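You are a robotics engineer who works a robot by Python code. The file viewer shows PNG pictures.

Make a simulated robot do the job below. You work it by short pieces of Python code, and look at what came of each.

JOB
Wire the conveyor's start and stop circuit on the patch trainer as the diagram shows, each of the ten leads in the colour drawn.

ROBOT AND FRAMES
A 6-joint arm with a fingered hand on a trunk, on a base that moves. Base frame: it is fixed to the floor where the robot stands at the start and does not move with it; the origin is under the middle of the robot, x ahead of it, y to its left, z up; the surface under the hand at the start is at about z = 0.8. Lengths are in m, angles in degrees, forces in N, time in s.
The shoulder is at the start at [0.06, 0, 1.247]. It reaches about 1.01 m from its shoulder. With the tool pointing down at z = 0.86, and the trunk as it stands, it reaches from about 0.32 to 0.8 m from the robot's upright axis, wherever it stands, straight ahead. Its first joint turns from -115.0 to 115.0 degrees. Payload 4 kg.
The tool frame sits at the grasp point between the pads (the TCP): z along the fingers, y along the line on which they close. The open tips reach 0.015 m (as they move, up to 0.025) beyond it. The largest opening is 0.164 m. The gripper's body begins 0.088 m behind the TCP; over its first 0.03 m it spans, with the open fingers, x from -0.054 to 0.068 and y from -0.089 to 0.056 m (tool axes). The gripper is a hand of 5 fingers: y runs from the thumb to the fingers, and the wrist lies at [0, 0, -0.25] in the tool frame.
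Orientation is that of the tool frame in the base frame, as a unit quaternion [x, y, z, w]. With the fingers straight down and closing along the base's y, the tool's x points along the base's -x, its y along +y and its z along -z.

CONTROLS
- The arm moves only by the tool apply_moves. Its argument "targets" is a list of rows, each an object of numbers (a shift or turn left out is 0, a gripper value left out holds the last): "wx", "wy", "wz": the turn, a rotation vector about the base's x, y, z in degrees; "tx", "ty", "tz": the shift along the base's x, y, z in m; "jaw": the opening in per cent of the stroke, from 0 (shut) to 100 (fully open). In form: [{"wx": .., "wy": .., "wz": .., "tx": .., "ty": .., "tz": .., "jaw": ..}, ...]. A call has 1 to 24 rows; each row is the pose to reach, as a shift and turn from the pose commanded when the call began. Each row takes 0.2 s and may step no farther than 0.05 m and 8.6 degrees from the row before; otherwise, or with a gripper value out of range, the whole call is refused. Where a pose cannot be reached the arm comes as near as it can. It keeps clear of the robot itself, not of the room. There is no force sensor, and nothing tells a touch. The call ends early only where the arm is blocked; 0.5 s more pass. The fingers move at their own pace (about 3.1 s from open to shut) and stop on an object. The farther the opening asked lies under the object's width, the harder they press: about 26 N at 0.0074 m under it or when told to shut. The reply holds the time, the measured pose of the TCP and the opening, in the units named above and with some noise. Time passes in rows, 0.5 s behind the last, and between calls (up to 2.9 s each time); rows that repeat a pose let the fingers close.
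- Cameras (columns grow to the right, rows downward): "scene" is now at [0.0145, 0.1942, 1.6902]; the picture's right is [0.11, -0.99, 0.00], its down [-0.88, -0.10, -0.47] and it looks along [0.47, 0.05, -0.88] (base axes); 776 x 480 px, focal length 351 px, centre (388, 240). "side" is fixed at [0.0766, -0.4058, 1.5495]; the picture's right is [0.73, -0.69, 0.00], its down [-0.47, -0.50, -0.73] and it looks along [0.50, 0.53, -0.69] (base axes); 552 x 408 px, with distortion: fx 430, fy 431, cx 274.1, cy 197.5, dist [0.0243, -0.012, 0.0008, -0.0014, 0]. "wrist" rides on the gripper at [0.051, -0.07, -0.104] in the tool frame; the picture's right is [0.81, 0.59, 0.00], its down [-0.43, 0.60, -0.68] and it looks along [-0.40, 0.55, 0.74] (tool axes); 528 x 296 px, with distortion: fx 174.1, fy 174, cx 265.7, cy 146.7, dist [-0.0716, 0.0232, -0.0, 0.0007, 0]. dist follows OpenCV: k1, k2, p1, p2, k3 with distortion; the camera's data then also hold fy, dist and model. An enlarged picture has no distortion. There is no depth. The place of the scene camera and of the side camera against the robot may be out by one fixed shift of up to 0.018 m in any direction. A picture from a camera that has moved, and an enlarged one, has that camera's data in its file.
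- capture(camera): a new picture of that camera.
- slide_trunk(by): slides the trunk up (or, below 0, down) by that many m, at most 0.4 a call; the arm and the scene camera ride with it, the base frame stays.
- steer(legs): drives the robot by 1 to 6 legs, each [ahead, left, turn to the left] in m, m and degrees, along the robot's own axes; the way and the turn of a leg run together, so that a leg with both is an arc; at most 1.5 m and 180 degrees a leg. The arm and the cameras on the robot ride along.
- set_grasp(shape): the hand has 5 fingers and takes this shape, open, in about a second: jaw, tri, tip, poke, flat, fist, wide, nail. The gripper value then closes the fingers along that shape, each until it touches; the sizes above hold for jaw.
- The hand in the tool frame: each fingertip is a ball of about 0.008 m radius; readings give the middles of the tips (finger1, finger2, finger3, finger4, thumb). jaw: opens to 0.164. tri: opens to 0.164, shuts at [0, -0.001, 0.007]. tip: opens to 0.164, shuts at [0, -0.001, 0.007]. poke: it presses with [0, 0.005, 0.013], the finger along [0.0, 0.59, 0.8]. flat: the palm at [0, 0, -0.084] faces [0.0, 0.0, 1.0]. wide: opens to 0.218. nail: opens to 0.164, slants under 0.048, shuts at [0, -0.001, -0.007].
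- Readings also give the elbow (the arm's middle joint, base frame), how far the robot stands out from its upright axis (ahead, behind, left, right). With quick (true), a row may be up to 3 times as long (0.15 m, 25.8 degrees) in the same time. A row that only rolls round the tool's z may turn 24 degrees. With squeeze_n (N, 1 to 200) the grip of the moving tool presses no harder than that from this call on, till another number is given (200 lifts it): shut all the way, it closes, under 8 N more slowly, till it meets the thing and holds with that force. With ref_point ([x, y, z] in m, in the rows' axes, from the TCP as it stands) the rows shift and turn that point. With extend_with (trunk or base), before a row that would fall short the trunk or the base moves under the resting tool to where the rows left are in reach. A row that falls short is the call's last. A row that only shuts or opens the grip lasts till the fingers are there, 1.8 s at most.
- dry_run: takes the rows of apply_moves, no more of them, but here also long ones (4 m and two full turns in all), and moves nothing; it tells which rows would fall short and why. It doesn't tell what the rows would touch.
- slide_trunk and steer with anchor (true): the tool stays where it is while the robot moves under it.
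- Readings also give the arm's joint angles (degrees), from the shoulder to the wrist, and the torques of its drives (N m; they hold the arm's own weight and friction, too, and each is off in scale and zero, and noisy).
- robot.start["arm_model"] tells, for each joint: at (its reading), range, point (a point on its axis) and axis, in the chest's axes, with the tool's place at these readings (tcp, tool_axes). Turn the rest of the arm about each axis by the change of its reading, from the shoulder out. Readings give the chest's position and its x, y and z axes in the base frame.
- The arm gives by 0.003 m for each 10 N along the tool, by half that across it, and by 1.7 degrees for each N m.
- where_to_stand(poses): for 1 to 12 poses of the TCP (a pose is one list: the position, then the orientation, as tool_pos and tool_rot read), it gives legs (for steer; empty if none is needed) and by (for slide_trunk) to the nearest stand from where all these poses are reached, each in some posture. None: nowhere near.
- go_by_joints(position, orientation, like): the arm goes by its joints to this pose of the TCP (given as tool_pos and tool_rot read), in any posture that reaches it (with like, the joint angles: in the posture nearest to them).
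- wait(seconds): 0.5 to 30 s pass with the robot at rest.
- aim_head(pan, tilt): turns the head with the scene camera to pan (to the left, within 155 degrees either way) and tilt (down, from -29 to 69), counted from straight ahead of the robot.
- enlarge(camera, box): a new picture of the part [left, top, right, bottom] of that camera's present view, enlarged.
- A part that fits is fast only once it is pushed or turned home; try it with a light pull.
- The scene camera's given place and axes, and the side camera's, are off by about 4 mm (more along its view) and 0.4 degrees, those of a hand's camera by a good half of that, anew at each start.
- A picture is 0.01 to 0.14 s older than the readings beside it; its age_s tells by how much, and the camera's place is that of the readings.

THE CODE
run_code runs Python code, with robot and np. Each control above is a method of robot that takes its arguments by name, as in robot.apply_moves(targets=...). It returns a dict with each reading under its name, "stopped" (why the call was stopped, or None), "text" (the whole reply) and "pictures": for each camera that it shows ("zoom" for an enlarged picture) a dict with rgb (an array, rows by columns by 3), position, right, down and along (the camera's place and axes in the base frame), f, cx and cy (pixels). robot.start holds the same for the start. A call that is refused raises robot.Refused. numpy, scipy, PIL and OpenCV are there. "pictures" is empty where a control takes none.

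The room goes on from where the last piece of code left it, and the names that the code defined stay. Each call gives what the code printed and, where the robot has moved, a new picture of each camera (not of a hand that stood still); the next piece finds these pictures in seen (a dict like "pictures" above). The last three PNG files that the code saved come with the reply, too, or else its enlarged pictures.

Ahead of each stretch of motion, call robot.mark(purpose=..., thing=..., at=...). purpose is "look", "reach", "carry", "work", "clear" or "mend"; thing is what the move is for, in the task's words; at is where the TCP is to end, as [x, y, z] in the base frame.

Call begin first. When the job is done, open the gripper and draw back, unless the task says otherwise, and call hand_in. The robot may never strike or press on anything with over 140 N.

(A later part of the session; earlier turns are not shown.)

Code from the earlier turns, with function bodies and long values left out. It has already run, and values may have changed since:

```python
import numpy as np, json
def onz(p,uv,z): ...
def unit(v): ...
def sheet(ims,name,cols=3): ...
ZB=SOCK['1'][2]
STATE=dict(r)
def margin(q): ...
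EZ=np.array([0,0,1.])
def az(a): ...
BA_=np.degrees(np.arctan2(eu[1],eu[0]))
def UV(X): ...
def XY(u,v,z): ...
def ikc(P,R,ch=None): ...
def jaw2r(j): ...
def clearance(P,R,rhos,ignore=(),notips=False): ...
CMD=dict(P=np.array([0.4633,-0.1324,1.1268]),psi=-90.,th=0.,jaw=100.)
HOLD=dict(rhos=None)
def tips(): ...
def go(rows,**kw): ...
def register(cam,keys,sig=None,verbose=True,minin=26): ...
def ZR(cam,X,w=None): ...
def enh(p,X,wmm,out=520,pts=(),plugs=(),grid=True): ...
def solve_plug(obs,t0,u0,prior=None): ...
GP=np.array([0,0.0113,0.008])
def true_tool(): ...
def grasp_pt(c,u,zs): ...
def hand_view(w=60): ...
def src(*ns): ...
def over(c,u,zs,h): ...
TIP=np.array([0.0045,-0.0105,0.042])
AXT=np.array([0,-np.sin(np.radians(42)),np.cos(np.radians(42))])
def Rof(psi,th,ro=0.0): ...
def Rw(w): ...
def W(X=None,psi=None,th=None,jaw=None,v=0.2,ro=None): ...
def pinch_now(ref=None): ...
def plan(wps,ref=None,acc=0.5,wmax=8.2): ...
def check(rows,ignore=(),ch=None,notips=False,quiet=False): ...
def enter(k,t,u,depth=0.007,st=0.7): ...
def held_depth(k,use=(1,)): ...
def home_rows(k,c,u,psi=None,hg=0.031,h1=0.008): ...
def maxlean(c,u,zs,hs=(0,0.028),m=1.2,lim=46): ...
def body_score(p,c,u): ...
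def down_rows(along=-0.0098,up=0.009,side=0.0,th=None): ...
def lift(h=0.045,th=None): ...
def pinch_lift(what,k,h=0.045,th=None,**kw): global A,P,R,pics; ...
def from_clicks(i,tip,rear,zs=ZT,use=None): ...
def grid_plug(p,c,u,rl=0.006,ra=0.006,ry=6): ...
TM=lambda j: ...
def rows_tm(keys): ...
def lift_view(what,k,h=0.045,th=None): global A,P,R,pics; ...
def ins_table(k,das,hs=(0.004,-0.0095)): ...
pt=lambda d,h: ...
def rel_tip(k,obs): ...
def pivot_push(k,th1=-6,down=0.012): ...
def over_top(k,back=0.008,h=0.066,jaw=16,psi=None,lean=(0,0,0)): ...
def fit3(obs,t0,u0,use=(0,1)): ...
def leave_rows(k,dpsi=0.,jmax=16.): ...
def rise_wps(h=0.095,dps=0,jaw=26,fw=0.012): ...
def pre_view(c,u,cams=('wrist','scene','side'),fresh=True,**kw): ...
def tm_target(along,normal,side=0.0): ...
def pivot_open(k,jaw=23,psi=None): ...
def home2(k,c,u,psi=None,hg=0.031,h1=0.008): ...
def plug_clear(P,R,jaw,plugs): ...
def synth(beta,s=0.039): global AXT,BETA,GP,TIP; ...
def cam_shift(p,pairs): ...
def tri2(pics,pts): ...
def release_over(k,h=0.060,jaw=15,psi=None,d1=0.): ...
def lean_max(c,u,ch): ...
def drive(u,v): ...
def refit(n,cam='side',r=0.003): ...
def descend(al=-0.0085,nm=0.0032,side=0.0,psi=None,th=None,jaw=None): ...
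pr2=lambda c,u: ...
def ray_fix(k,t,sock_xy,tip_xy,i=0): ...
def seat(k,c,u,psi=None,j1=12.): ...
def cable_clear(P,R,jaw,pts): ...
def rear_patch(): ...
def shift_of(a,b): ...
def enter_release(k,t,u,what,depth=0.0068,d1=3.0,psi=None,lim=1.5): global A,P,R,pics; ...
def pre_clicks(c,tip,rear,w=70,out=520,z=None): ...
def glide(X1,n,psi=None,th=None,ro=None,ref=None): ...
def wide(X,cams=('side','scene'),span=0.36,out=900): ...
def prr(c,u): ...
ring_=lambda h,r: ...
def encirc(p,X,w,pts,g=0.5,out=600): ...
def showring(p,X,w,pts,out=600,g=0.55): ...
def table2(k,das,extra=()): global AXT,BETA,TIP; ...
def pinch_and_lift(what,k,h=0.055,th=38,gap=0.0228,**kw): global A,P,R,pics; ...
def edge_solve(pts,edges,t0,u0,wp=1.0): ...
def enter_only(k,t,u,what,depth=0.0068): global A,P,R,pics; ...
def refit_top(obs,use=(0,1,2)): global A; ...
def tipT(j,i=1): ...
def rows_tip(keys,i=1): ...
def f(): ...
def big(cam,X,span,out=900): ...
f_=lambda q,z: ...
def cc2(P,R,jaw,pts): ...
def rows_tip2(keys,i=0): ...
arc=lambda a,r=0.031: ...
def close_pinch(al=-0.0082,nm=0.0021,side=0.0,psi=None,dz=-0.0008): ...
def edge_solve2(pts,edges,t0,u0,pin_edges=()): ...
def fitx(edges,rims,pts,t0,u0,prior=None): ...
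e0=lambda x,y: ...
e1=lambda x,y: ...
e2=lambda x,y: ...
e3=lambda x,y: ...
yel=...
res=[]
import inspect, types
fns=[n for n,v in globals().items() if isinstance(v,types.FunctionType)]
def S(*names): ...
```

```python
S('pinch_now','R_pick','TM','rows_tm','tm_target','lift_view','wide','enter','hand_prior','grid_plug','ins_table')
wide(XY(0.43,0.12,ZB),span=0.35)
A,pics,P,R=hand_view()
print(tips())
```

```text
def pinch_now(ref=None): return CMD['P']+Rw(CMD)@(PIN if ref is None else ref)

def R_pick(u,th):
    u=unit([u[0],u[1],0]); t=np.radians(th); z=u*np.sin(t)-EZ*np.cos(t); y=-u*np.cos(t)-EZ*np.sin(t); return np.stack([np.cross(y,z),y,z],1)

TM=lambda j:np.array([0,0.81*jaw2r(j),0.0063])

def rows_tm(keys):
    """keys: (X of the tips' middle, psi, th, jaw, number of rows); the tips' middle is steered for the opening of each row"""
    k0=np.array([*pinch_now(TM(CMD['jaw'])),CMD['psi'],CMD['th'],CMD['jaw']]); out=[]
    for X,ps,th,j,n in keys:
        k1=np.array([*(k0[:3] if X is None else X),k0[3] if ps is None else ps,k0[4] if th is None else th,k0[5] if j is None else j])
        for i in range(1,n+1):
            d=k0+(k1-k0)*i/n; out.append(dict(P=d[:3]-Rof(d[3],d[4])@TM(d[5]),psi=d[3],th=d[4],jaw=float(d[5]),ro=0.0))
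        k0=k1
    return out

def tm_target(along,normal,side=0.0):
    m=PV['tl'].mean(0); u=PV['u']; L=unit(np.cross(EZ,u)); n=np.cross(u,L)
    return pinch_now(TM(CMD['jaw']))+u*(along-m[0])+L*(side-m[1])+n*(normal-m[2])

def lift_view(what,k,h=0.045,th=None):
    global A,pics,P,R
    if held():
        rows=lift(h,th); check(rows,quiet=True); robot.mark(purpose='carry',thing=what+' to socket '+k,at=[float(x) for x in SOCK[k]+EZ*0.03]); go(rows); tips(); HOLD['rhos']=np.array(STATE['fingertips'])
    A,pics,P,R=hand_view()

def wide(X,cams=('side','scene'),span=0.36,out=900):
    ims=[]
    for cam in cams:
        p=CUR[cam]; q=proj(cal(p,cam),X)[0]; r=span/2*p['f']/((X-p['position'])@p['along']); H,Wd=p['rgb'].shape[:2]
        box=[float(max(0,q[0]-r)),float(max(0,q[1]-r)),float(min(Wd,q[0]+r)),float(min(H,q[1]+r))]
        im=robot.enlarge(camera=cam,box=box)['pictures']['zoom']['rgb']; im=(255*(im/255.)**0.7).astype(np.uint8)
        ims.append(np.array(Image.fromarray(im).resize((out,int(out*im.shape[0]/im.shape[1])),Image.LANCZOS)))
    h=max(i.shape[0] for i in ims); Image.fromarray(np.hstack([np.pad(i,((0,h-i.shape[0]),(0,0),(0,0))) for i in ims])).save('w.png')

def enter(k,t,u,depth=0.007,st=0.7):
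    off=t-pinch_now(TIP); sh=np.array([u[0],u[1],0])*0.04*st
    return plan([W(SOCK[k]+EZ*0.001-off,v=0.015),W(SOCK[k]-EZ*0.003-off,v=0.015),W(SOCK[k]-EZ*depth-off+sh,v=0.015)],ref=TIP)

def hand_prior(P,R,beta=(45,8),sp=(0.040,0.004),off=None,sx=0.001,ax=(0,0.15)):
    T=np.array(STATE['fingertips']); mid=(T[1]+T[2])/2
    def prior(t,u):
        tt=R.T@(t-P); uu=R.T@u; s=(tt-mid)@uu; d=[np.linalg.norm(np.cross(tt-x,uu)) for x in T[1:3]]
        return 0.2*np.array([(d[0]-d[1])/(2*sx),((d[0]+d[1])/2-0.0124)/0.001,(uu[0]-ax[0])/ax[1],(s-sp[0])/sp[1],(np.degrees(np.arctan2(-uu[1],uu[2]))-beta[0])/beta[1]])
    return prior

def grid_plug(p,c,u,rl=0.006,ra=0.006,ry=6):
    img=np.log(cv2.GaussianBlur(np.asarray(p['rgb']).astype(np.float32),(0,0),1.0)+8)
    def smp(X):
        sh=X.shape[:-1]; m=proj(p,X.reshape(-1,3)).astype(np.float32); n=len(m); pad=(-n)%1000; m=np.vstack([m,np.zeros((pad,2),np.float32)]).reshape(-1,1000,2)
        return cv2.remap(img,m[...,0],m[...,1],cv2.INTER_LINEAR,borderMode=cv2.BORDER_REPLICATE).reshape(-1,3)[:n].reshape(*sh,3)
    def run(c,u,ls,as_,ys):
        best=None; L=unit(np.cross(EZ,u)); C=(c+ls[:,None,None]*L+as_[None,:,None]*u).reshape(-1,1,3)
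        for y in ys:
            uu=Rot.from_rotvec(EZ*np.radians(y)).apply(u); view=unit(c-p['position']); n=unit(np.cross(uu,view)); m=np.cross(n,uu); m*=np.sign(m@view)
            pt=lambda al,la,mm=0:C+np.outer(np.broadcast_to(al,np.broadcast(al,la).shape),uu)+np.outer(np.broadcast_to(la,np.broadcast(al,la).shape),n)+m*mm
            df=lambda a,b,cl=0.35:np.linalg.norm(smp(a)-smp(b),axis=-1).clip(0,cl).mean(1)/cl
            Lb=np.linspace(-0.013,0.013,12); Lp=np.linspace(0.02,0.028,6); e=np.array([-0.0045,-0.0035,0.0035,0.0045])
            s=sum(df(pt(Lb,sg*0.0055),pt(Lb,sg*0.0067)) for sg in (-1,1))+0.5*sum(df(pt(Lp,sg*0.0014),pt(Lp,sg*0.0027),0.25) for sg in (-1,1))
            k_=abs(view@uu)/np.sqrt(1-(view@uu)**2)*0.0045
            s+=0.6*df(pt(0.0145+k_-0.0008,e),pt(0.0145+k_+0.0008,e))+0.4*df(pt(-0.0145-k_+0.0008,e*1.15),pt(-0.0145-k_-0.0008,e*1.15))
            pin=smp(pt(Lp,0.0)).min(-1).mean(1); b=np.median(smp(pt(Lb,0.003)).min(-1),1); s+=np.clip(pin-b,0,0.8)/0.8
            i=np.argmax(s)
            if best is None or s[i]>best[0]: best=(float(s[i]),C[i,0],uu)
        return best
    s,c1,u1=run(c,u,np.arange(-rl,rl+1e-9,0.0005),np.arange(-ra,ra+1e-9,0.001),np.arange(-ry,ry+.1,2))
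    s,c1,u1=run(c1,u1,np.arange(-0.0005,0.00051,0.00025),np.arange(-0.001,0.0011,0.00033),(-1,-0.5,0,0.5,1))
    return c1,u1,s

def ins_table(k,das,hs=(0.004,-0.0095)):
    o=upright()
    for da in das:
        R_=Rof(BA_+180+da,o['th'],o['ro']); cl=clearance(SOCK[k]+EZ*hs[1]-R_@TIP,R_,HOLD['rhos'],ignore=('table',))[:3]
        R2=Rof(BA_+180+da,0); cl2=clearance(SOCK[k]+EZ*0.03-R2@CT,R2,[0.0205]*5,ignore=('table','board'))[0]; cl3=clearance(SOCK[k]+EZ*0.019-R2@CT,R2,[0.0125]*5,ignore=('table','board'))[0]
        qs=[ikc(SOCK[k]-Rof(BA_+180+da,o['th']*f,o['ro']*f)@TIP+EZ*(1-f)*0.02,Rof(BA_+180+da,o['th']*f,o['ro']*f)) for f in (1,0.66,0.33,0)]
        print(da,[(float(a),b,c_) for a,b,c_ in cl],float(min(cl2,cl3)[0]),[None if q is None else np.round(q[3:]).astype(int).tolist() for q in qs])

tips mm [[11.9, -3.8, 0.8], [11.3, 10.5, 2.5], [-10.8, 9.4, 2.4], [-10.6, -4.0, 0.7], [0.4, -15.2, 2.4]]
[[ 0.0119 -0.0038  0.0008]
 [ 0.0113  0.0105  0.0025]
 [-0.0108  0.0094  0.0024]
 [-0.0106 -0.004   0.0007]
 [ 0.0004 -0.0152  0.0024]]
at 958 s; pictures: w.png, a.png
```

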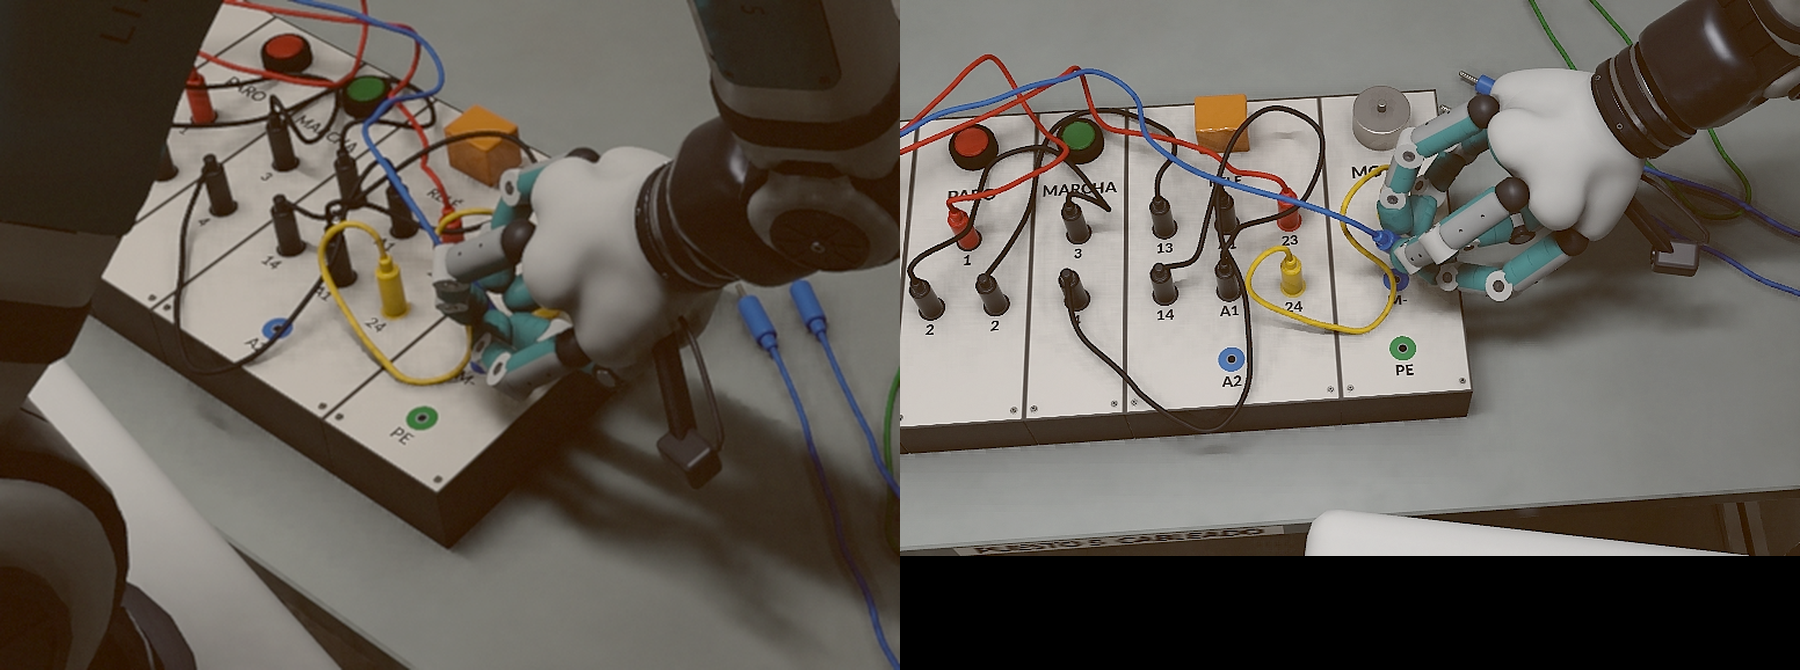

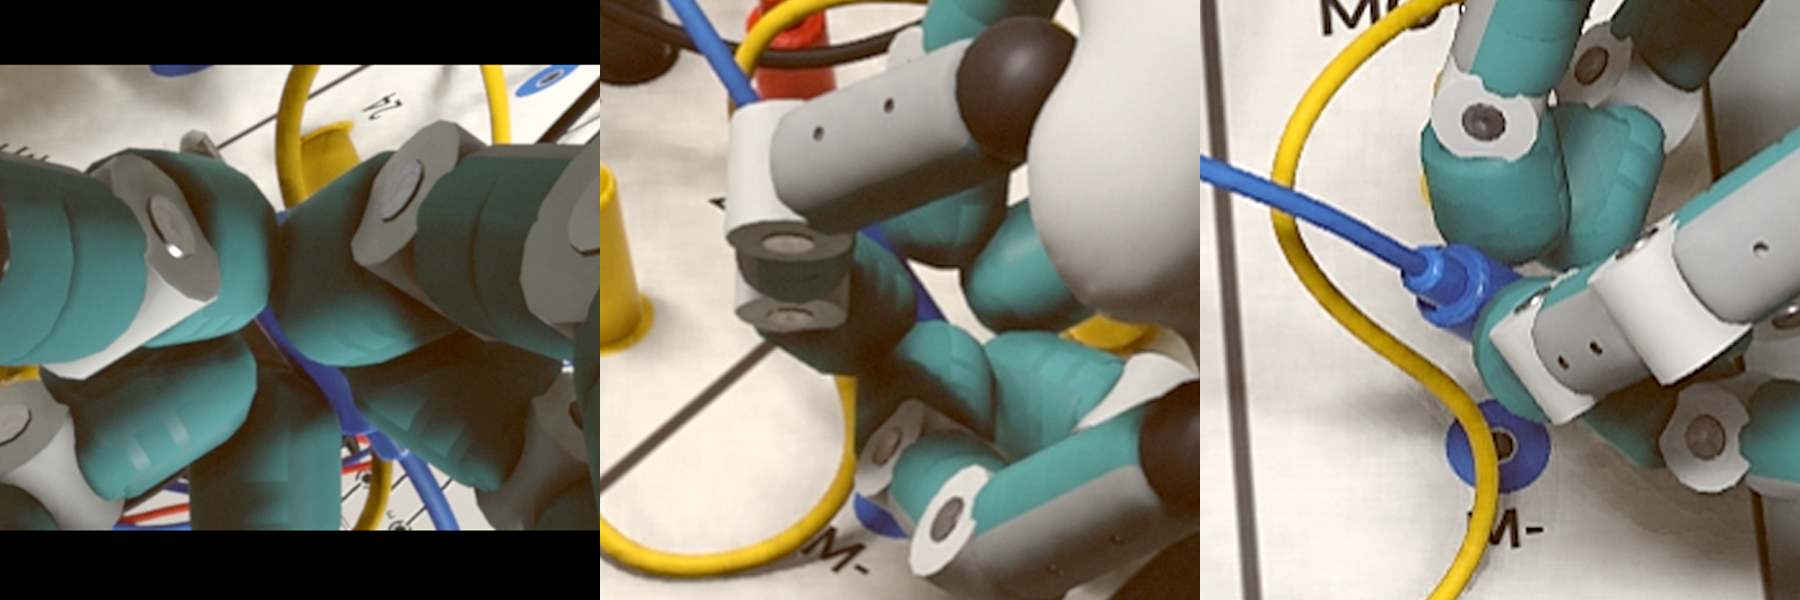

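```python
print(np.round([UV(y)-[0,0,ZB] for y in yel],3).tolist())
for (u_,v_) in ((0.385,0.068),(0.38,0.07),(0.375,0.072),(0.372,0.068)):
  for hd in (-80,-95,-110,-125,-140):
    out=[]
    for ln in (11,26,32,38):
        R_=Rof(hd+BA_,ln); w=[]
        for j in (20,12):
            P_=XY(u_,v_,ZB+0.008)-R_@TM(j); w.append(cc2(P_,R_,j,yel)[0])
        P_=XY(u_,v_,ZB+0.008)-R_@TM(20); q=ikc(P_,R_); cl=clearance(P_,R_,[jaw2r(20)]*5,notips=True)[0]
        out.append((ln,min(w),float(cl[0]),cl[1],None if q is None else int(margin(q))))
    print((u_,v_),hd,out)
```

```text
[[0.474, 0.091, 0.037], [0.472, 0.094, 0.06], [0.464, 0.105, 0.07], [0.453, 0.117, 0.071], [0.442, 0.123, 0.068], [0.434, 0.123, 0.055], [0.43, 0.115, 0.041], [0.427, 0.104, 0.029], [0.424, 0.096, 0.018], [0.417, 0.094, 0.009], [0.406, 0.097, 0.004], [0.397, 0.106, 0.003], [0.39, 0.118, 0.007], [0.389, 0.131, 0.016], [0.392, 0.155, 0.035], [0.405, 0.175, 0.052], [0.422, 0.168, 0.058], [0.427, 0.157, 0.04]]
(0.385, 0.068) -80 [(11, 6.2, 4.5, 'board', 6), (26, 5.8, 3.2, 'board', 10), (32, 5.8, 2.5, 'board', 12), (38, 3.9, 1.9, 'board', 15)]
(0.385, 0.068) -95 [(11, 3.2, 4.5, 'board', 7), (26, -7.2, 3.2, 'board', 13), (32, -6.8, 2.5, 'board', 17), (38, -3.5, 1.9, 'board', 20)]
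(0.385, 0.068) -110 [(11, 7.4, 4.2, 'board', 8), (26, -5.4, 3.2, 'board', 17), (32, -9.1, 2.5, 'board', 20), (38, -12.1, 1.9, 'board', 23)]
(0.385, 0.068) -125 [(11, 16.0, 4.2, 'board', 9), (26, 6.7, 3.2, 'board', 19), (32, -1.2, 2.5, 'board', 23), (38, -6.0, 1.9, 'board', 20)]
(0.385, 0.068) -140 [(11, 18.1, 4.2, 'board', 9), (26, 9.4, 3.2, 'board', 21), (32, 4.6, 2.5, 'board', 25), (38, -4.7, 1.9, 'board', 18)]
(0.38, 0.07) -80 [(11, 10.4, 4.5, 'board', 5), (26, 9.4, 3.2, 'board', 9), (32, 7.5, 2.5, 'board', 12), (38, 4.1, 1.9, 'board', 14)]
(0.38, 0.07) -95 [(11, 4.9, 4.5, 'board', 6), (26, -2.2, 3.2, 'board', 13), (32, -1.6, 2.5, 'board', 16), (38, 0.9, 1.9, 'board', 19)]
(0.38, 0.07) -110 [(11, 6.9, 4.3, 'board', 7), (26, -6.4, 3.2, 'board', 16), (32, -11.1, 2.5, 'board', 20), (38, -11.7, 1.9, 'board', 24)]
(0.38, 0.07) -125 [(11, 14.5, 4.5, 'board', 8), (26, 3.3, 3.2, 'board', 18), (32, -0.1, 2.5, 'board', 23), (38, -6.2, 1.9, 'board', 20)]
(0.38, 0.07) -140 [(11, 18.8, 4.5, 'board', 9), (26, 7.1, 3.2, 'board', 20), (32, 2.8, 2.5, 'board', 24), (38, -4.6, 1.9, 'board', 18)]
(0.375, 0.072) -80 [(11, 14.2, 4.2, 'board', 4), (26, 9.3, 3.2, 'board', 9), (32, 4.3, 2.5, 'board', 11), (38, -0.3, 1.9, 'board', 14)]
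(0.375, 0.072) -95 [(11, 7.8, 4.5, 'board', 6), (26, 3.0, 3.2, 'board', 12), (32, 3.7, 2.5, 'board', 16), (38, 4.3, 1.9, 'board', 19)]
(0.375, 0.072) -110 [(11, 7.9, 4.5, 'board', 7), (26, -4.4, 3.2, 'board', 15), (32, -8.5, 2.5, 'board', 19), (38, -8.7, 1.9, 'board', 23)]
(0.375, 0.072) -125 [(11, 13.6, 4.5, 'board', 7), (26, 1.0, 3.2, 'board', 18), (32, -3.4, 2.5, 'board', 22), (38, -6.9, 1.9, 'board', 21)]
(0.375, 0.072) -140 [(11, 18.3, 4.5, 'board', 8), (26, 5.8, 3.2, 'board', 19), (32, 1.0, 2.5, 'board', 24), (38, -4.1, 1.9, 'board', 19)]
(0.372, 0.068) -80 [(11, 18.1, 4.5, 'board', 4), (26, 10.9, 3.2, 'board', 8), (32, 5.6, 2.5, 'board', 10), (38, 0.4, 1.9, 'board', 13)]
(0.372, 0.068) -95 [(11, 11.5, 4.5, 'board', 5), (26, 5.5, 3.2, 'board', 12), (32, 5.2, 2.5, 'board', 15), (38, 5.7, 1.9, 'board', 18)]
(0.372, 0.068) -110 [(11, 11.7, 4.5, 'board', 6), (26, -0.5, 3.2, 'board', 15), (32, -4.8, 2.5, 'board', 18), (38, -7.6, 1.9, 'board', 22)]
(0.372, 0.068) -125 [(11, 17.4, 4.5, 'board', 7), (26, 4.5, 3.2, 'board', 17), (32, -0.2, 2.5, 'board', 21), (38, -4.5, 1.9, 'board', 21)]
(0.372, 0.068) -140 [(11, 21.4, 4.5, 'board', 7), (26, 8.5, 3.2, 'board', 18), (32, 3.5, 2.5, 'board', 23), (38, -1.9, 1.9, 'board', 19)]
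at 958 s; pictures: none, as the robot has not moved
```

```python
CC=TIP-AXT*0.0305; hd=-133; ud=az(hd+BA_)
print(np.round(UV(pinch_now(CC))-[0,0,ZB],4))
cdest=XY(0.384,0.0705,ZB)+ud*0.0095
print(UV(cdest))
wps=[W(XY(0.404,0.074,ZB+0.033),psi=-92,th=-24,v=0.05),W(cdest+ud*0.008+EZ*0.018,psi=hd+BA_+5,th=3,ro=0,v=0.05),W(cdest+EZ*0.0105,psi=hd+BA_,th=11,v=0.03)]
rows=plan(wps,ref=CC,wmax=5); print(check(rows))
for w in rows:
    R_=Rw(w); t_=w['P']+R_@TIP; r_=w['P']+R_@(TIP-AXT*0.053)
    print(np.round((UV(t_)-[0,0,ZB])*1e3),np.round((UV(r_)-[0,0,ZB])*1e3),round(w['psi']),round(w['th']),cc2(w['P'],R_,12,yel),clearance(w['P'],R_,HOLD['rhos'])[0])
```

```text
[0.4285 0.095  0.04  ]
[0.3775 0.0636 0.8425]
17 rows; joints [ -33.   12.  133.   -8.   14. -161.] [ -2.  31. 149.  69.  50. -17.] jump 20 BAD | nearest [(12.7, 'board', 'f2tip', 16), (24.3, 'plug M+', 'f4', 0), (43.0, 'plug 24', 'f2', 16)]
False
[426.  75.  14.] [424. 105.  57.] -73 -44 (13.9, 'f3tip') (np.float64(23.3), 'board', 'f5tip')
[422.  70.  14.] [421. 103.  56.] -76 -41 (14.9, 'f3tip') (np.float64(23.8), 'board', 'f5tip')
[417.  65.  14.] [419. 100.  54.] -79 -37 (16.3, 'f3tip') (np.float64(24.4), 'board', 'f5tip')
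[413.  61.  15.] [416.  98.  52.] -83 -34 (17.9, 'f3tip') (np.float64(24.9), 'board', 'f5tip')
[408.  57.  15.] [413.  96.  50.] -86 -31 (19.9, 'f3tip') (np.float64(25.4), 'board', 'f5tip')
[403.  53.  15.] [411.  94.  48.] -89 -27 (22.0, 'f3tip') (np.float64(25.8), 'board', 'f5tip')
[397.  50.  15.] [408.  92.  46.] -92 -24 (24.0, 'f3tip') (np.float64(26.0), 'board', 'f5tip')
[391.  46.  16.] [405.  89.  43.] -96 -20 (26.4, 'f3tip') (np.float64(26.3), 'board', 'f5tip')
[385.  43.  16.] [402.  87.  41.] -99 -17 (29.2, 'f3tip') (np.float64(26.5), 'board', 'f5tip')
[377.  41.  16.] [398.  84.  38.] -102 -14 (32.6, 'f3tip') (np.float64(26.6), 'board', 'f5tip')
[370.  38.  15.] [394.  82.  35.] -106 -11 (35.8, 'f3tip') (np.float64(26.6), 'board', 'f5tip')
[364.  36.  15.] [390.  79.  32.] -109 -7 (38.3, 'f3tip') (np.float64(26.4), 'board', 'f5tip')
[358.  35.  15.] [388.  77.  28.] -112 -4 (39.9, 'f3tip') (np.float64(25.8), 'board', 'f5tip')
[354.  34.  14.] [386.  75.  25.] -115 0 (40.5, 'f3') (np.float64(23.4), 'board', 'f3tip')
[352.  35.  14.] [387.  75.  20.] -118 4 (37.6, 'f3') (np.float64(20.5), 'board', 'f2tip')
[354.  38.  12.] [390.  77.  15.] -121 7 (30.9, 'f3') (np.float64(16.5), 'board', 'f2tip')
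[356.  42.  10.] [394.  79.  11.] -123 11 (23.9, 'f3') (np.float64(12.7), 'board', 'f2tip')
at 958 s; pictures: none, as the robot has not moved
```

```python
wps=[W(XY(0.416,0.078,ZB+0.033),psi=-70,th=-22,v=0.05),W(XY(0.396,0.064,ZB+0.024),psi=-82,th=4,ro=0,v=0.05),W(cdest+ud*0.007+EZ*0.016,psi=-108,th=11,v=0.05),W(cdest+EZ*0.0105,psi=hd+BA_,th=11,v=0.03)]
rows=plan(wps,ref=CC,wmax=5); print(check(rows))
for w in rows:
    R_=Rw(w); t_=w['P']+R_@TIP; r_=w['P']+R_@(TIP-AXT*0.053)
    print(np.round((UV(t_)-[0,0,ZB])*1e3),np.round((UV(r_)-[0,0,ZB])*1e3),round(w['psi']),round(w['th']),cc2(w['P'],R_,12,yel),clearance(w['P'],R_,HOLD['rhos'])[0],round(margin(ikc(w['P'],R_)),1))
```

```text
20 rows; joints [ -35.   16.  132.  -15.   23. -160.] [ -3.  31. 141.  58.  50. -17.] jump 15 OK | nearest [(12.7, 'board', 'f2tip', 19), (21.8, 'plug M+', 'f4', 0), (43.0, 'plug 24', 'f2', 19)]
True
[429.  74.  14.] [424. 105.  57.] -70 -43 (13.1, 'f3') (np.float64(21.8), 'plug M+', 'f4') 12.3
[427.  69.  14.] [422. 103.  54.] -70 -38 (13.8, 'f3tip') (np.float64(24.4), 'board', 'f5tip') 13.6
[425.  63.  15.] [420. 101.  52.] -70 -33 (14.2, 'f3tip') (np.float64(25.2), 'board', 'f5tip') 12.0
[423.  58.  16.] [417.  99.  49.] -70 -28 (14.7, 'f3tip') (np.float64(26.0), 'board', 'f5tip') 10.6
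[420.  54.  16.] [414.  97.  46.] -70 -23 (15.1, 'f3tip') (np.float64(26.7), 'board', 'f5tip') 9.3
[417.  50.  17.] [411.  95.  43.] -70 -18 (15.8, 'f3tip') (np.float64(27.4), 'board', 'f5tip') 8.1
[414.  46.  18.] [409.  94.  40.] -71 -14 (16.5, 'f3') (np.float64(28.0), 'board', 'f5tip') 7.2
[410.  43.  19.] [407.  92.  37.] -73 -9 (14.7, 'f3') (np.float64(28.7), 'board', 'f5tip') 6.6
[406.  40.  19.] [404.  91.  34.] -75 -5 (12.9, 'f3') (np.float64(29.2), 'board', 'f5tip') 6.4
[402.  37.  20.] [402.  89.  31.] -78 -1 (11.6, 'f3') (np.float64(29.6), 'board', 'f5tip') 6.5
[396.  35.  20.] [399.  87.  28.] -81 3 (11.5, 'f3') (np.float64(27.7), 'board', 'f2tip') 6.8
[389.  33.  20.] [395.  85.  25.] -85 6 (13.3, 'f3') (np.float64(25.6), 'board', 'f2tip') 6.8
[381.  32.  19.] [391.  83.  23.] -89 7 (16.0, 'f3') (np.float64(23.9), 'board', 'f2tip') 6.9
[373.  31.  19.] [388.  82.  21.] -94 9 (18.4, 'f3') (np.float64(22.5), 'board', 'f2tip') 7.0
[366.  31.  18.] [385.  80.  19.] -98 10 (20.5, 'f3') (np.float64(21.1), 'board', 'f2tip') 7.2
[361.  31.  17.] [384.  79.  18.] -103 11 (22.4, 'f3') (np.float64(19.7), 'board', 'f2tip') 7.5
[357.  32.  16.] [384.  78.  16.] -108 11 (23.8, 'f3') (np.float64(18.1), 'board', 'f2tip') 7.9
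[356.  35.  14.] [387.  78.  14.] -113 11 (24.6, 'f3') (np.float64(16.4), 'board', 'f2tip') 8.5
[356.  38.  12.] [390.  79.  12.] -118 11 (24.4, 'f3') (np.float64(14.5), 'board', 'f2tip') 9.3
[356.  42.  10.] [394.  79.  11.] -123 11 (23.9, 'f3') (np.float64(12.7), 'board', 'f2tip') 10.1
at 958 s; pictures: none, as the robot has not moved
```

```python
robot.mark(purpose='mend',thing='blue plug that tipped in the pinch: rest it on the panel and grip it anew',at=[float(x) for x in rows[-1]['P']])
go(rows); tips()
A,pics,P,R=hand_view()
wide(XY(0.42,0.12,ZB),span=0.3)
```

```text
t 962.5 err mm [ 0.8 -2.5 -0.7] deg [-0.1 -0.3  0.1] width 0.0124 q [-33.  20. 137.  -9.  32. -17.] stopped None
tips mm [[12.9, -3.7, 6.2], [6.5, 10.3, 6.2], [-6.5, 10.0, 6.2], [-12.0, -4.6, 6.9], [0.3, -11.8, 5.5]]
at 962 s; pictures: scene, wrist, side, a.png, w.png
```

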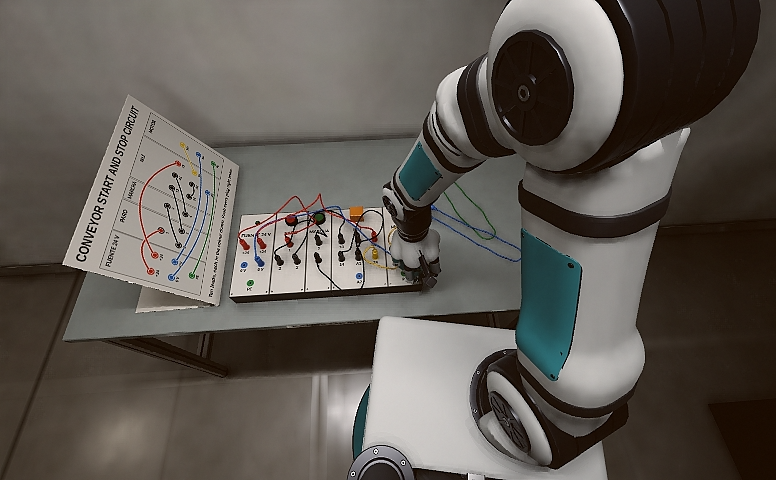

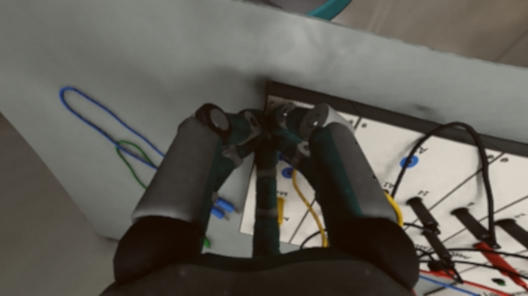

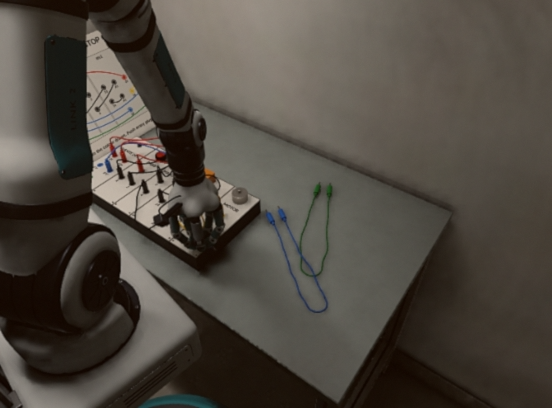

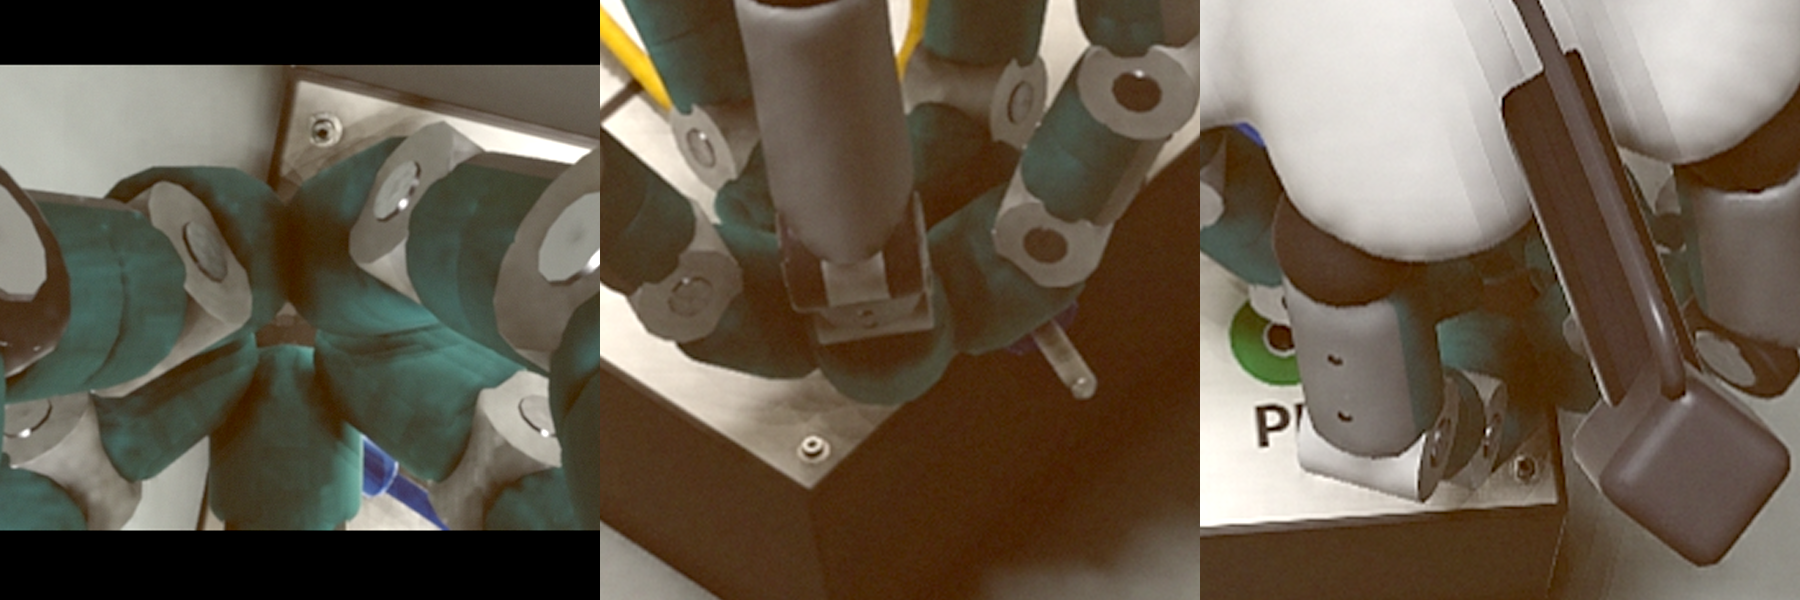

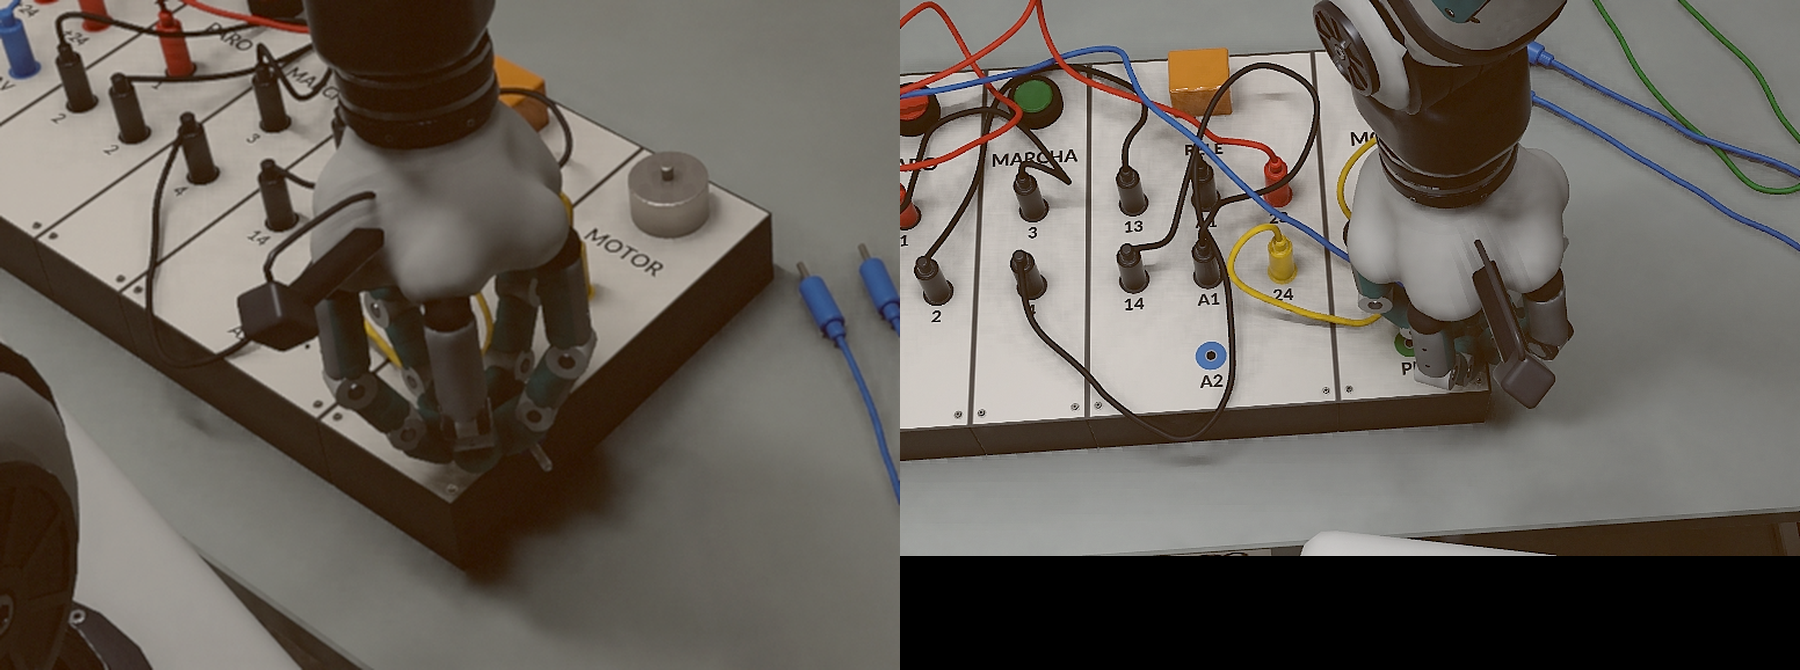

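```python
HOLD['rhos']=None
for cam in ('wrist','side'): register(cam,['PER','M-','A2','PEL','0L'],verbose=True)
Xg=XY(0.39,0.06,ZB+0.006)
pics=[ZR('wrist',XY(0.405,0.075,ZB+0.006),110),ZR('side',Xg),ZR('scene',Xg)]
A=[enh(pics[0],XY(0.405,0.075,ZB+0.006),70,out=620),enh(pics[1],Xg,70,out=620),enh(pics[2],Xg,80,out=620)]
sheet([a[0] for a in A],'a.png')
P,R=true_tool(); print(np.round((P-CMD['P'])*1e3,1)); print(np.round([UV(x)-[0,0,ZB] for x in P+np.array(STATE['fingertips'])@R.T],4))
```

```text
wrist M-(3.6,0.5|8.1,33) A2(3.2,1.1|8.0,40)
 -> [ 0.54 -1.93 -0.66 -0.21 -0.14  0.07] rms 0.11
side 0L(0.1,0.0|7.9,44)
 -> [-0.01  0.01 -0.    0.    0.    0.  ] rms 0.01
[ 1.2 -0.7  0. ]
[[0.3634 0.0647 0.0206]
 [0.3775 0.0704 0.0179]
 [0.3868 0.0614 0.018 ]
 [0.381  0.047  0.0201]
 [0.3674 0.0504 0.0228]]
at 962 s; pictures: a.png
```

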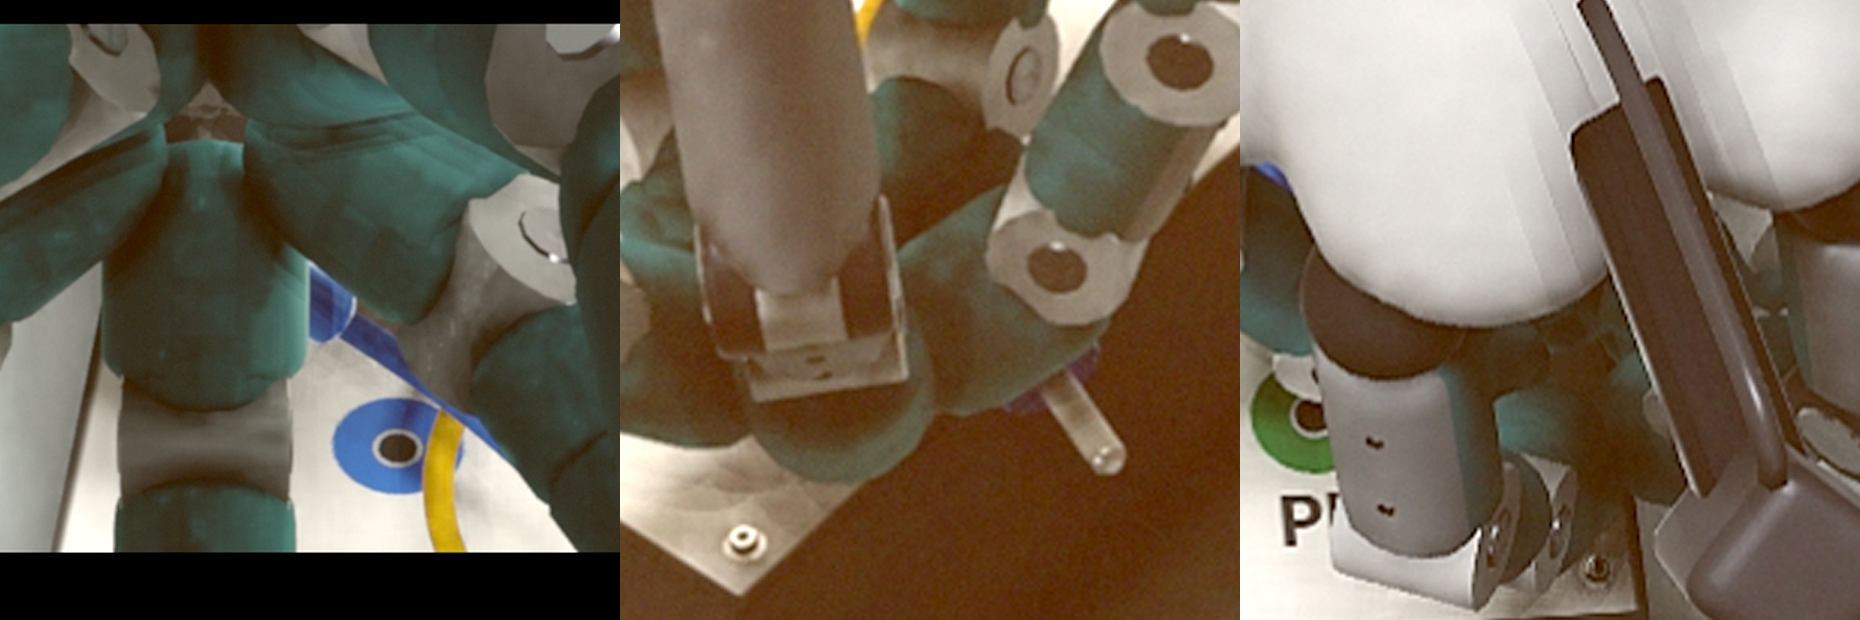

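```python
for nm_,i,xy in (('tip',1,(487,458)),('root',1,(435,378)),('rear',0,(335,308))):
    for h in (0.002,0.006,0.009):
        print(nm_,h,np.round(UV(onz(pics[i],A[i][1](xy),ZB+h))-[0,0,ZB],4))
t,u,res=solve_plug([(pics[1],A[1][1]((487,458)),0.001),(pics[1],A[1][1]((435,378)),0.016),(pics[0],A[0][1]((335,308)),0.053)],XY(0.38,0.03,ZB+0.006),az(-110+BA_),lambda t,u:np.array([((t-u*0.035)[2]-ZB-0.006)*300]))
print(np.round(UV(t)-[0,0,ZB],4),np.round(UV(u),3),res, np.round(UV(t-u*0.0305),4))
```

```text
tip 0.002 [0.3879 0.0319 0.002 ]
tip 0.006 [0.3857 0.0294 0.006 ]
tip 0.009 [0.384  0.0275 0.009 ]
root 0.002 [0.3932 0.0445 0.002 ]
root 0.006 [0.3909 0.0419 0.006 ]
root 0.009 [0.3892 0.0399 0.009 ]
rear 0.002 [0.4069 0.0782 0.002 ]
rear 0.006 [0.4039 0.0776 0.006 ]
rear 0.009 [0.4017 0.0772 0.009 ]
[0.3856 0.0284 0.0054] [-0.367 -0.93   0.018] [ 0.35  0.25 -0.53 -0.43 -0.2  -0.05 -0.37] [0.3968 0.0567 0.8473]
at 962 s; pictures: none, as the robot has not moved
```

```python
u=unit([u[0],u[1],0]); c=t-u*0.0305; c[2]=ZB+0.006; hd=np.degrees(np.arctan2(u[1],u[0]))-BA_; print(hd)
g=grasp_pt(c,u,ZB)
for dp in (-16,-8,0,8):
    out=[]
    for ln in (26,32,38,44):
        R_=Rof(hd+BA_+dp,ln); w=[];cl=[]
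        for j,h in ((23,0.003),(18,0.002),(12,0.002)):
            P_=g+EZ*h-R_@TM(j); w.append(cc2(P_,R_,j,yel)); cl.append(clearance(P_,R_,[jaw2r(j)]*5,notips=True,ignore=('board',))[0])
        q=ikc(P_,R_); out.append((ln,min(w),float(min(cl)[0]),min(cl)[1],None if q is None else int(margin(q))))
    print(dp,out)
```

```text
-111.53862991755432
-16 [(26, (-0.1, 'f3'), 6.1, 'plug M+', 22), (32, (-8.7, 'f3'), 2.5, 'plug M+', 25), (38, (-11.1, 'f3'), -0.4, 'plug M+', 18), (44, (-5.7, 'f3'), -4.4, 'plug M+', 12)]
-8 [(26, (-1.5, 'f3'), 6.2, 'plug M+', 21), (32, (-10.0, 'f3'), 2.7, 'plug M+', 25), (38, (-12.1, 'f3'), 0.9, 'plug M+', 20), (44, (-3.8, 'f3'), 0.0, 'plug M+', 14)]
0 [(26, (-2.1, 'f3'), 8.8, 'plug M+', 20), (32, (-9.9, 'f3'), 6.6, 'plug M+', 23), (38, (-11.4, 'f3'), 5.8, 'plug M+', 22), (44, (-6.2, 'f2'), 5.7, 'plug M+', 16)]
8 [(26, (-4.3, 'f3'), 13.8, 'plug M+', 18), (32, (-8.4, 'f3'), 12.9, 'plug M+', 21), (38, (-8.5, 'f3'), 12.9, 'plug M+', 24), (44, (-3.2, 'f3'), 13.3, 'plug M+', 18)]
at 962 s; pictures: none, as the robot has not moved
```

```python
ps=hd+BA_
Xp=pinch_now()
wps=[W(Xp+EZ*0.008,v=0.05),W(over(c,u,ZB,0.022),psi=ps,th=27,jaw=23,v=0.06)]
rows=plan(wps); print(check(rows))
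for w in rows: print(round(w['psi']),round(w['th']),round(w['jaw']),cc2(w['P'],Rw(w),w['jaw'],yel),cc2(w['P'],Rw(w),w['jaw'],[c-u*0.0145,c+u*0.0145]))
```

```text
5 rows; joints [-39.  20. 128. -23.  33. -21.] [-33.  27. 137.  -8.  49. -17.] jump 5 OK | nearest [(16.6, 'plug M+', 'f3', 4), (17.0, 'board', 'f2tip', 0), (45.4, 'plug 24', 'f2', 3)]
True
-123 11 5 (30.8, 'f3') (13.5, 'f3tip')
-117 15 9 (26.1, 'f3') (12.7, 'f3tip')
-112 19 14 (18.4, 'f3') (12.7, 'f3tip')
-107 23 18 (11.5, 'f3') (14.2, 'f3tip')
-101 27 23 (5.8, 'f3') (16.8, 'f3tip')
at 962 s; pictures: none, as the robot has not moved
```

```python
robot.mark(purpose='mend',thing='blue plug lying on the panel: grip it anew',at=[float(x) for x in rows[-1]['P']])
go(rows); tips()
c2,u2=pre_view(c,u,ry=6); print(np.round(UV(c2),4)); wide(XY(0.42,0.1,ZB),span=0.22)
```

```text
t 964.0 err mm [ 1.2 -0.2 -0.5] deg [-0.1 -0.1 -0. ] width 0.0359 q [-39.  26. 128. -23.  49. -21.] stopped None
tips mm [[25.4, -7.6, 5.8], [14.9, 20.4, 7.0], [-15.5, 20.9, 7.2], [-24.3, -8.3, 5.6], [0.2, -25.2, 6.6]]
true-cmd [4.3 2.4 1. ] plug moved [3.4 4.1 0. ] -1.5 score 4.41 | tips along/left/normal [[-4.4, -13.8, 22.3], [-5.5, 16.6, 22.0]] heights [73.3 73. ]
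[0.4009 0.0601 0.8485]
at 964 s; pictures: scene, wrist, side, a.png, w.png
```

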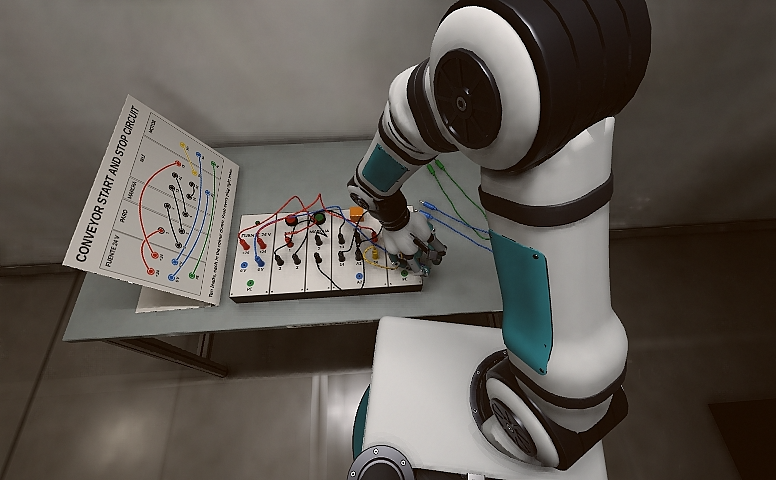

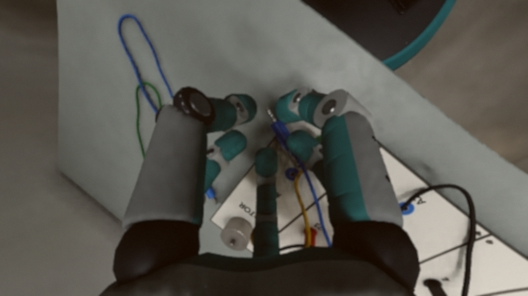

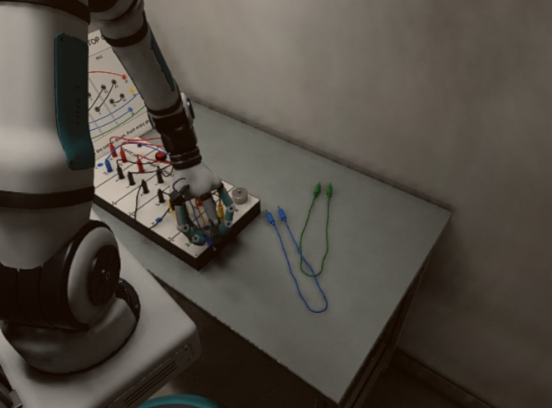

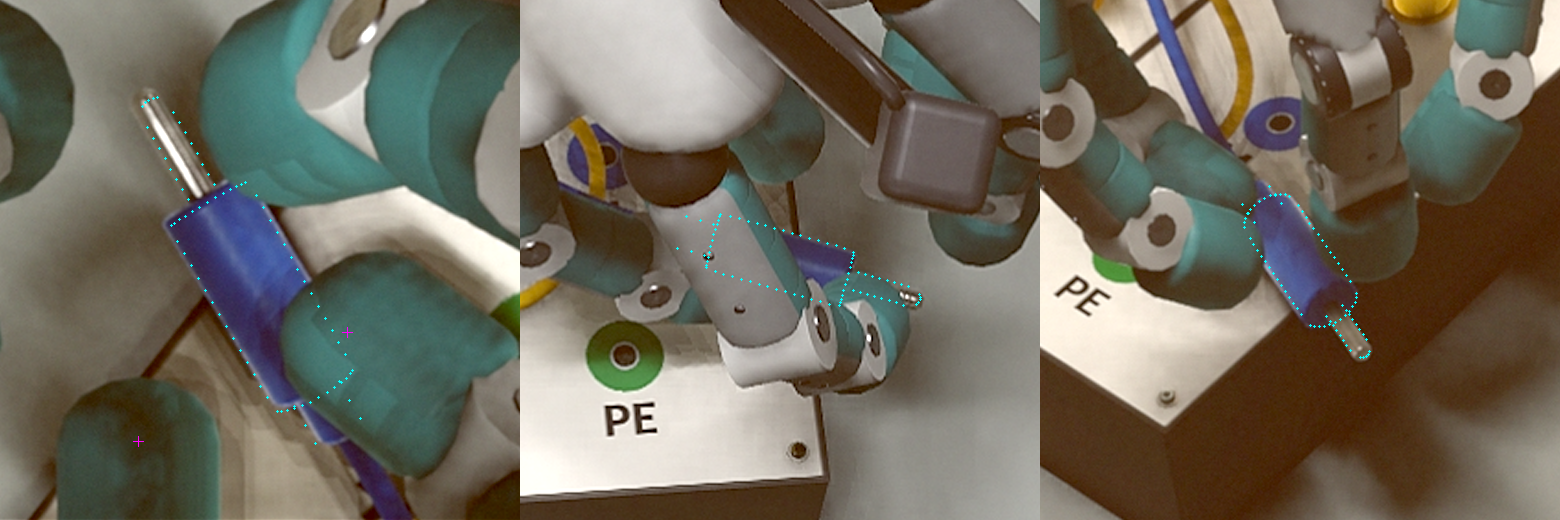

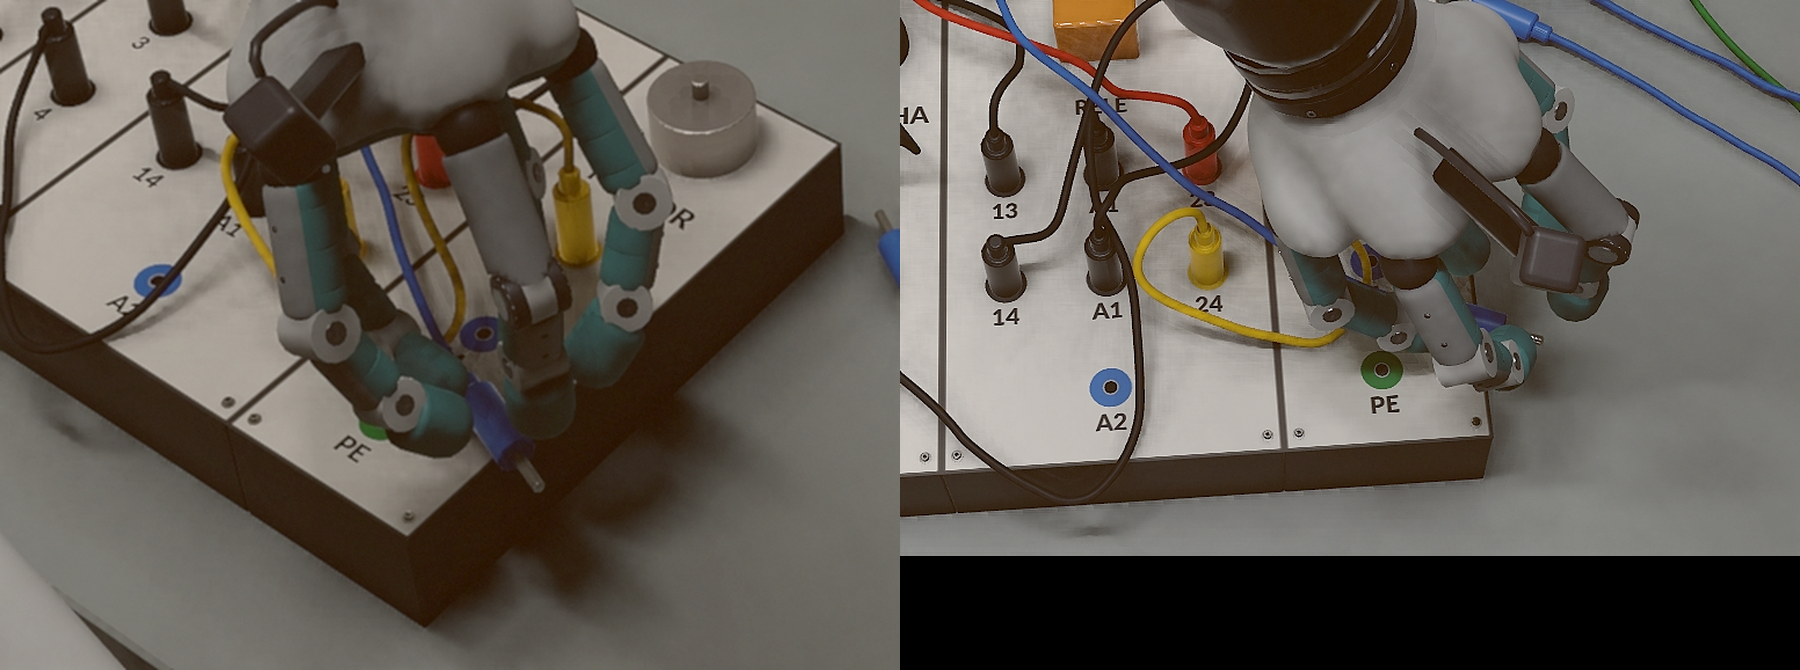

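```python
rows=descend(al=-0.0088,nm=0.0036,side=0.0); print(check(rows),[cc2(w['P'],Rw(w),w['jaw'],yel) for w in rows])
go(rows); tips(); c2,u2=pre_view(c2,u2,ry=4)
```

```text
4 rows; joints [-40.  27. 127. -23.  47. -21.] [-39.  30. 128. -23.  48. -20.] jump 1 OK | nearest [(-0.2, 'board', 'f2tip', 3), (9.1, 'plug M+', 'f3', 3), (37.7, 'plug 24', 'f2', 3)]
True [(3.1, 'f3'), (1.1, 'f3'), (0.9, 'f3'), (-0.4, 'f3')]
t 965.1 err mm [ 0.4 -0.6 -0.7] deg [-0.1 -0.2  0. ] width 0.0376 q [-40.  29. 127. -23.  47. -20.] stopped None
tips mm [[25.4, -7.6, 5.8], [16.2, 22.5, 7.1], [-16.3, 21.2, 6.9], [-25.0, -7.2, 6.3], [0.6, -27.3, 6.8]]
true-cmd [2.6 1.8 1. ] plug moved [-1.1 -1.4  0. ] 2.0 score 4.99 | tips along/left/normal [[-11.3, -16.9, 2.7], [-9.9, 15.6, 3.5]] heights [53.7 54.5]
at 965 s; pictures: scene, wrist, side, a.png
```

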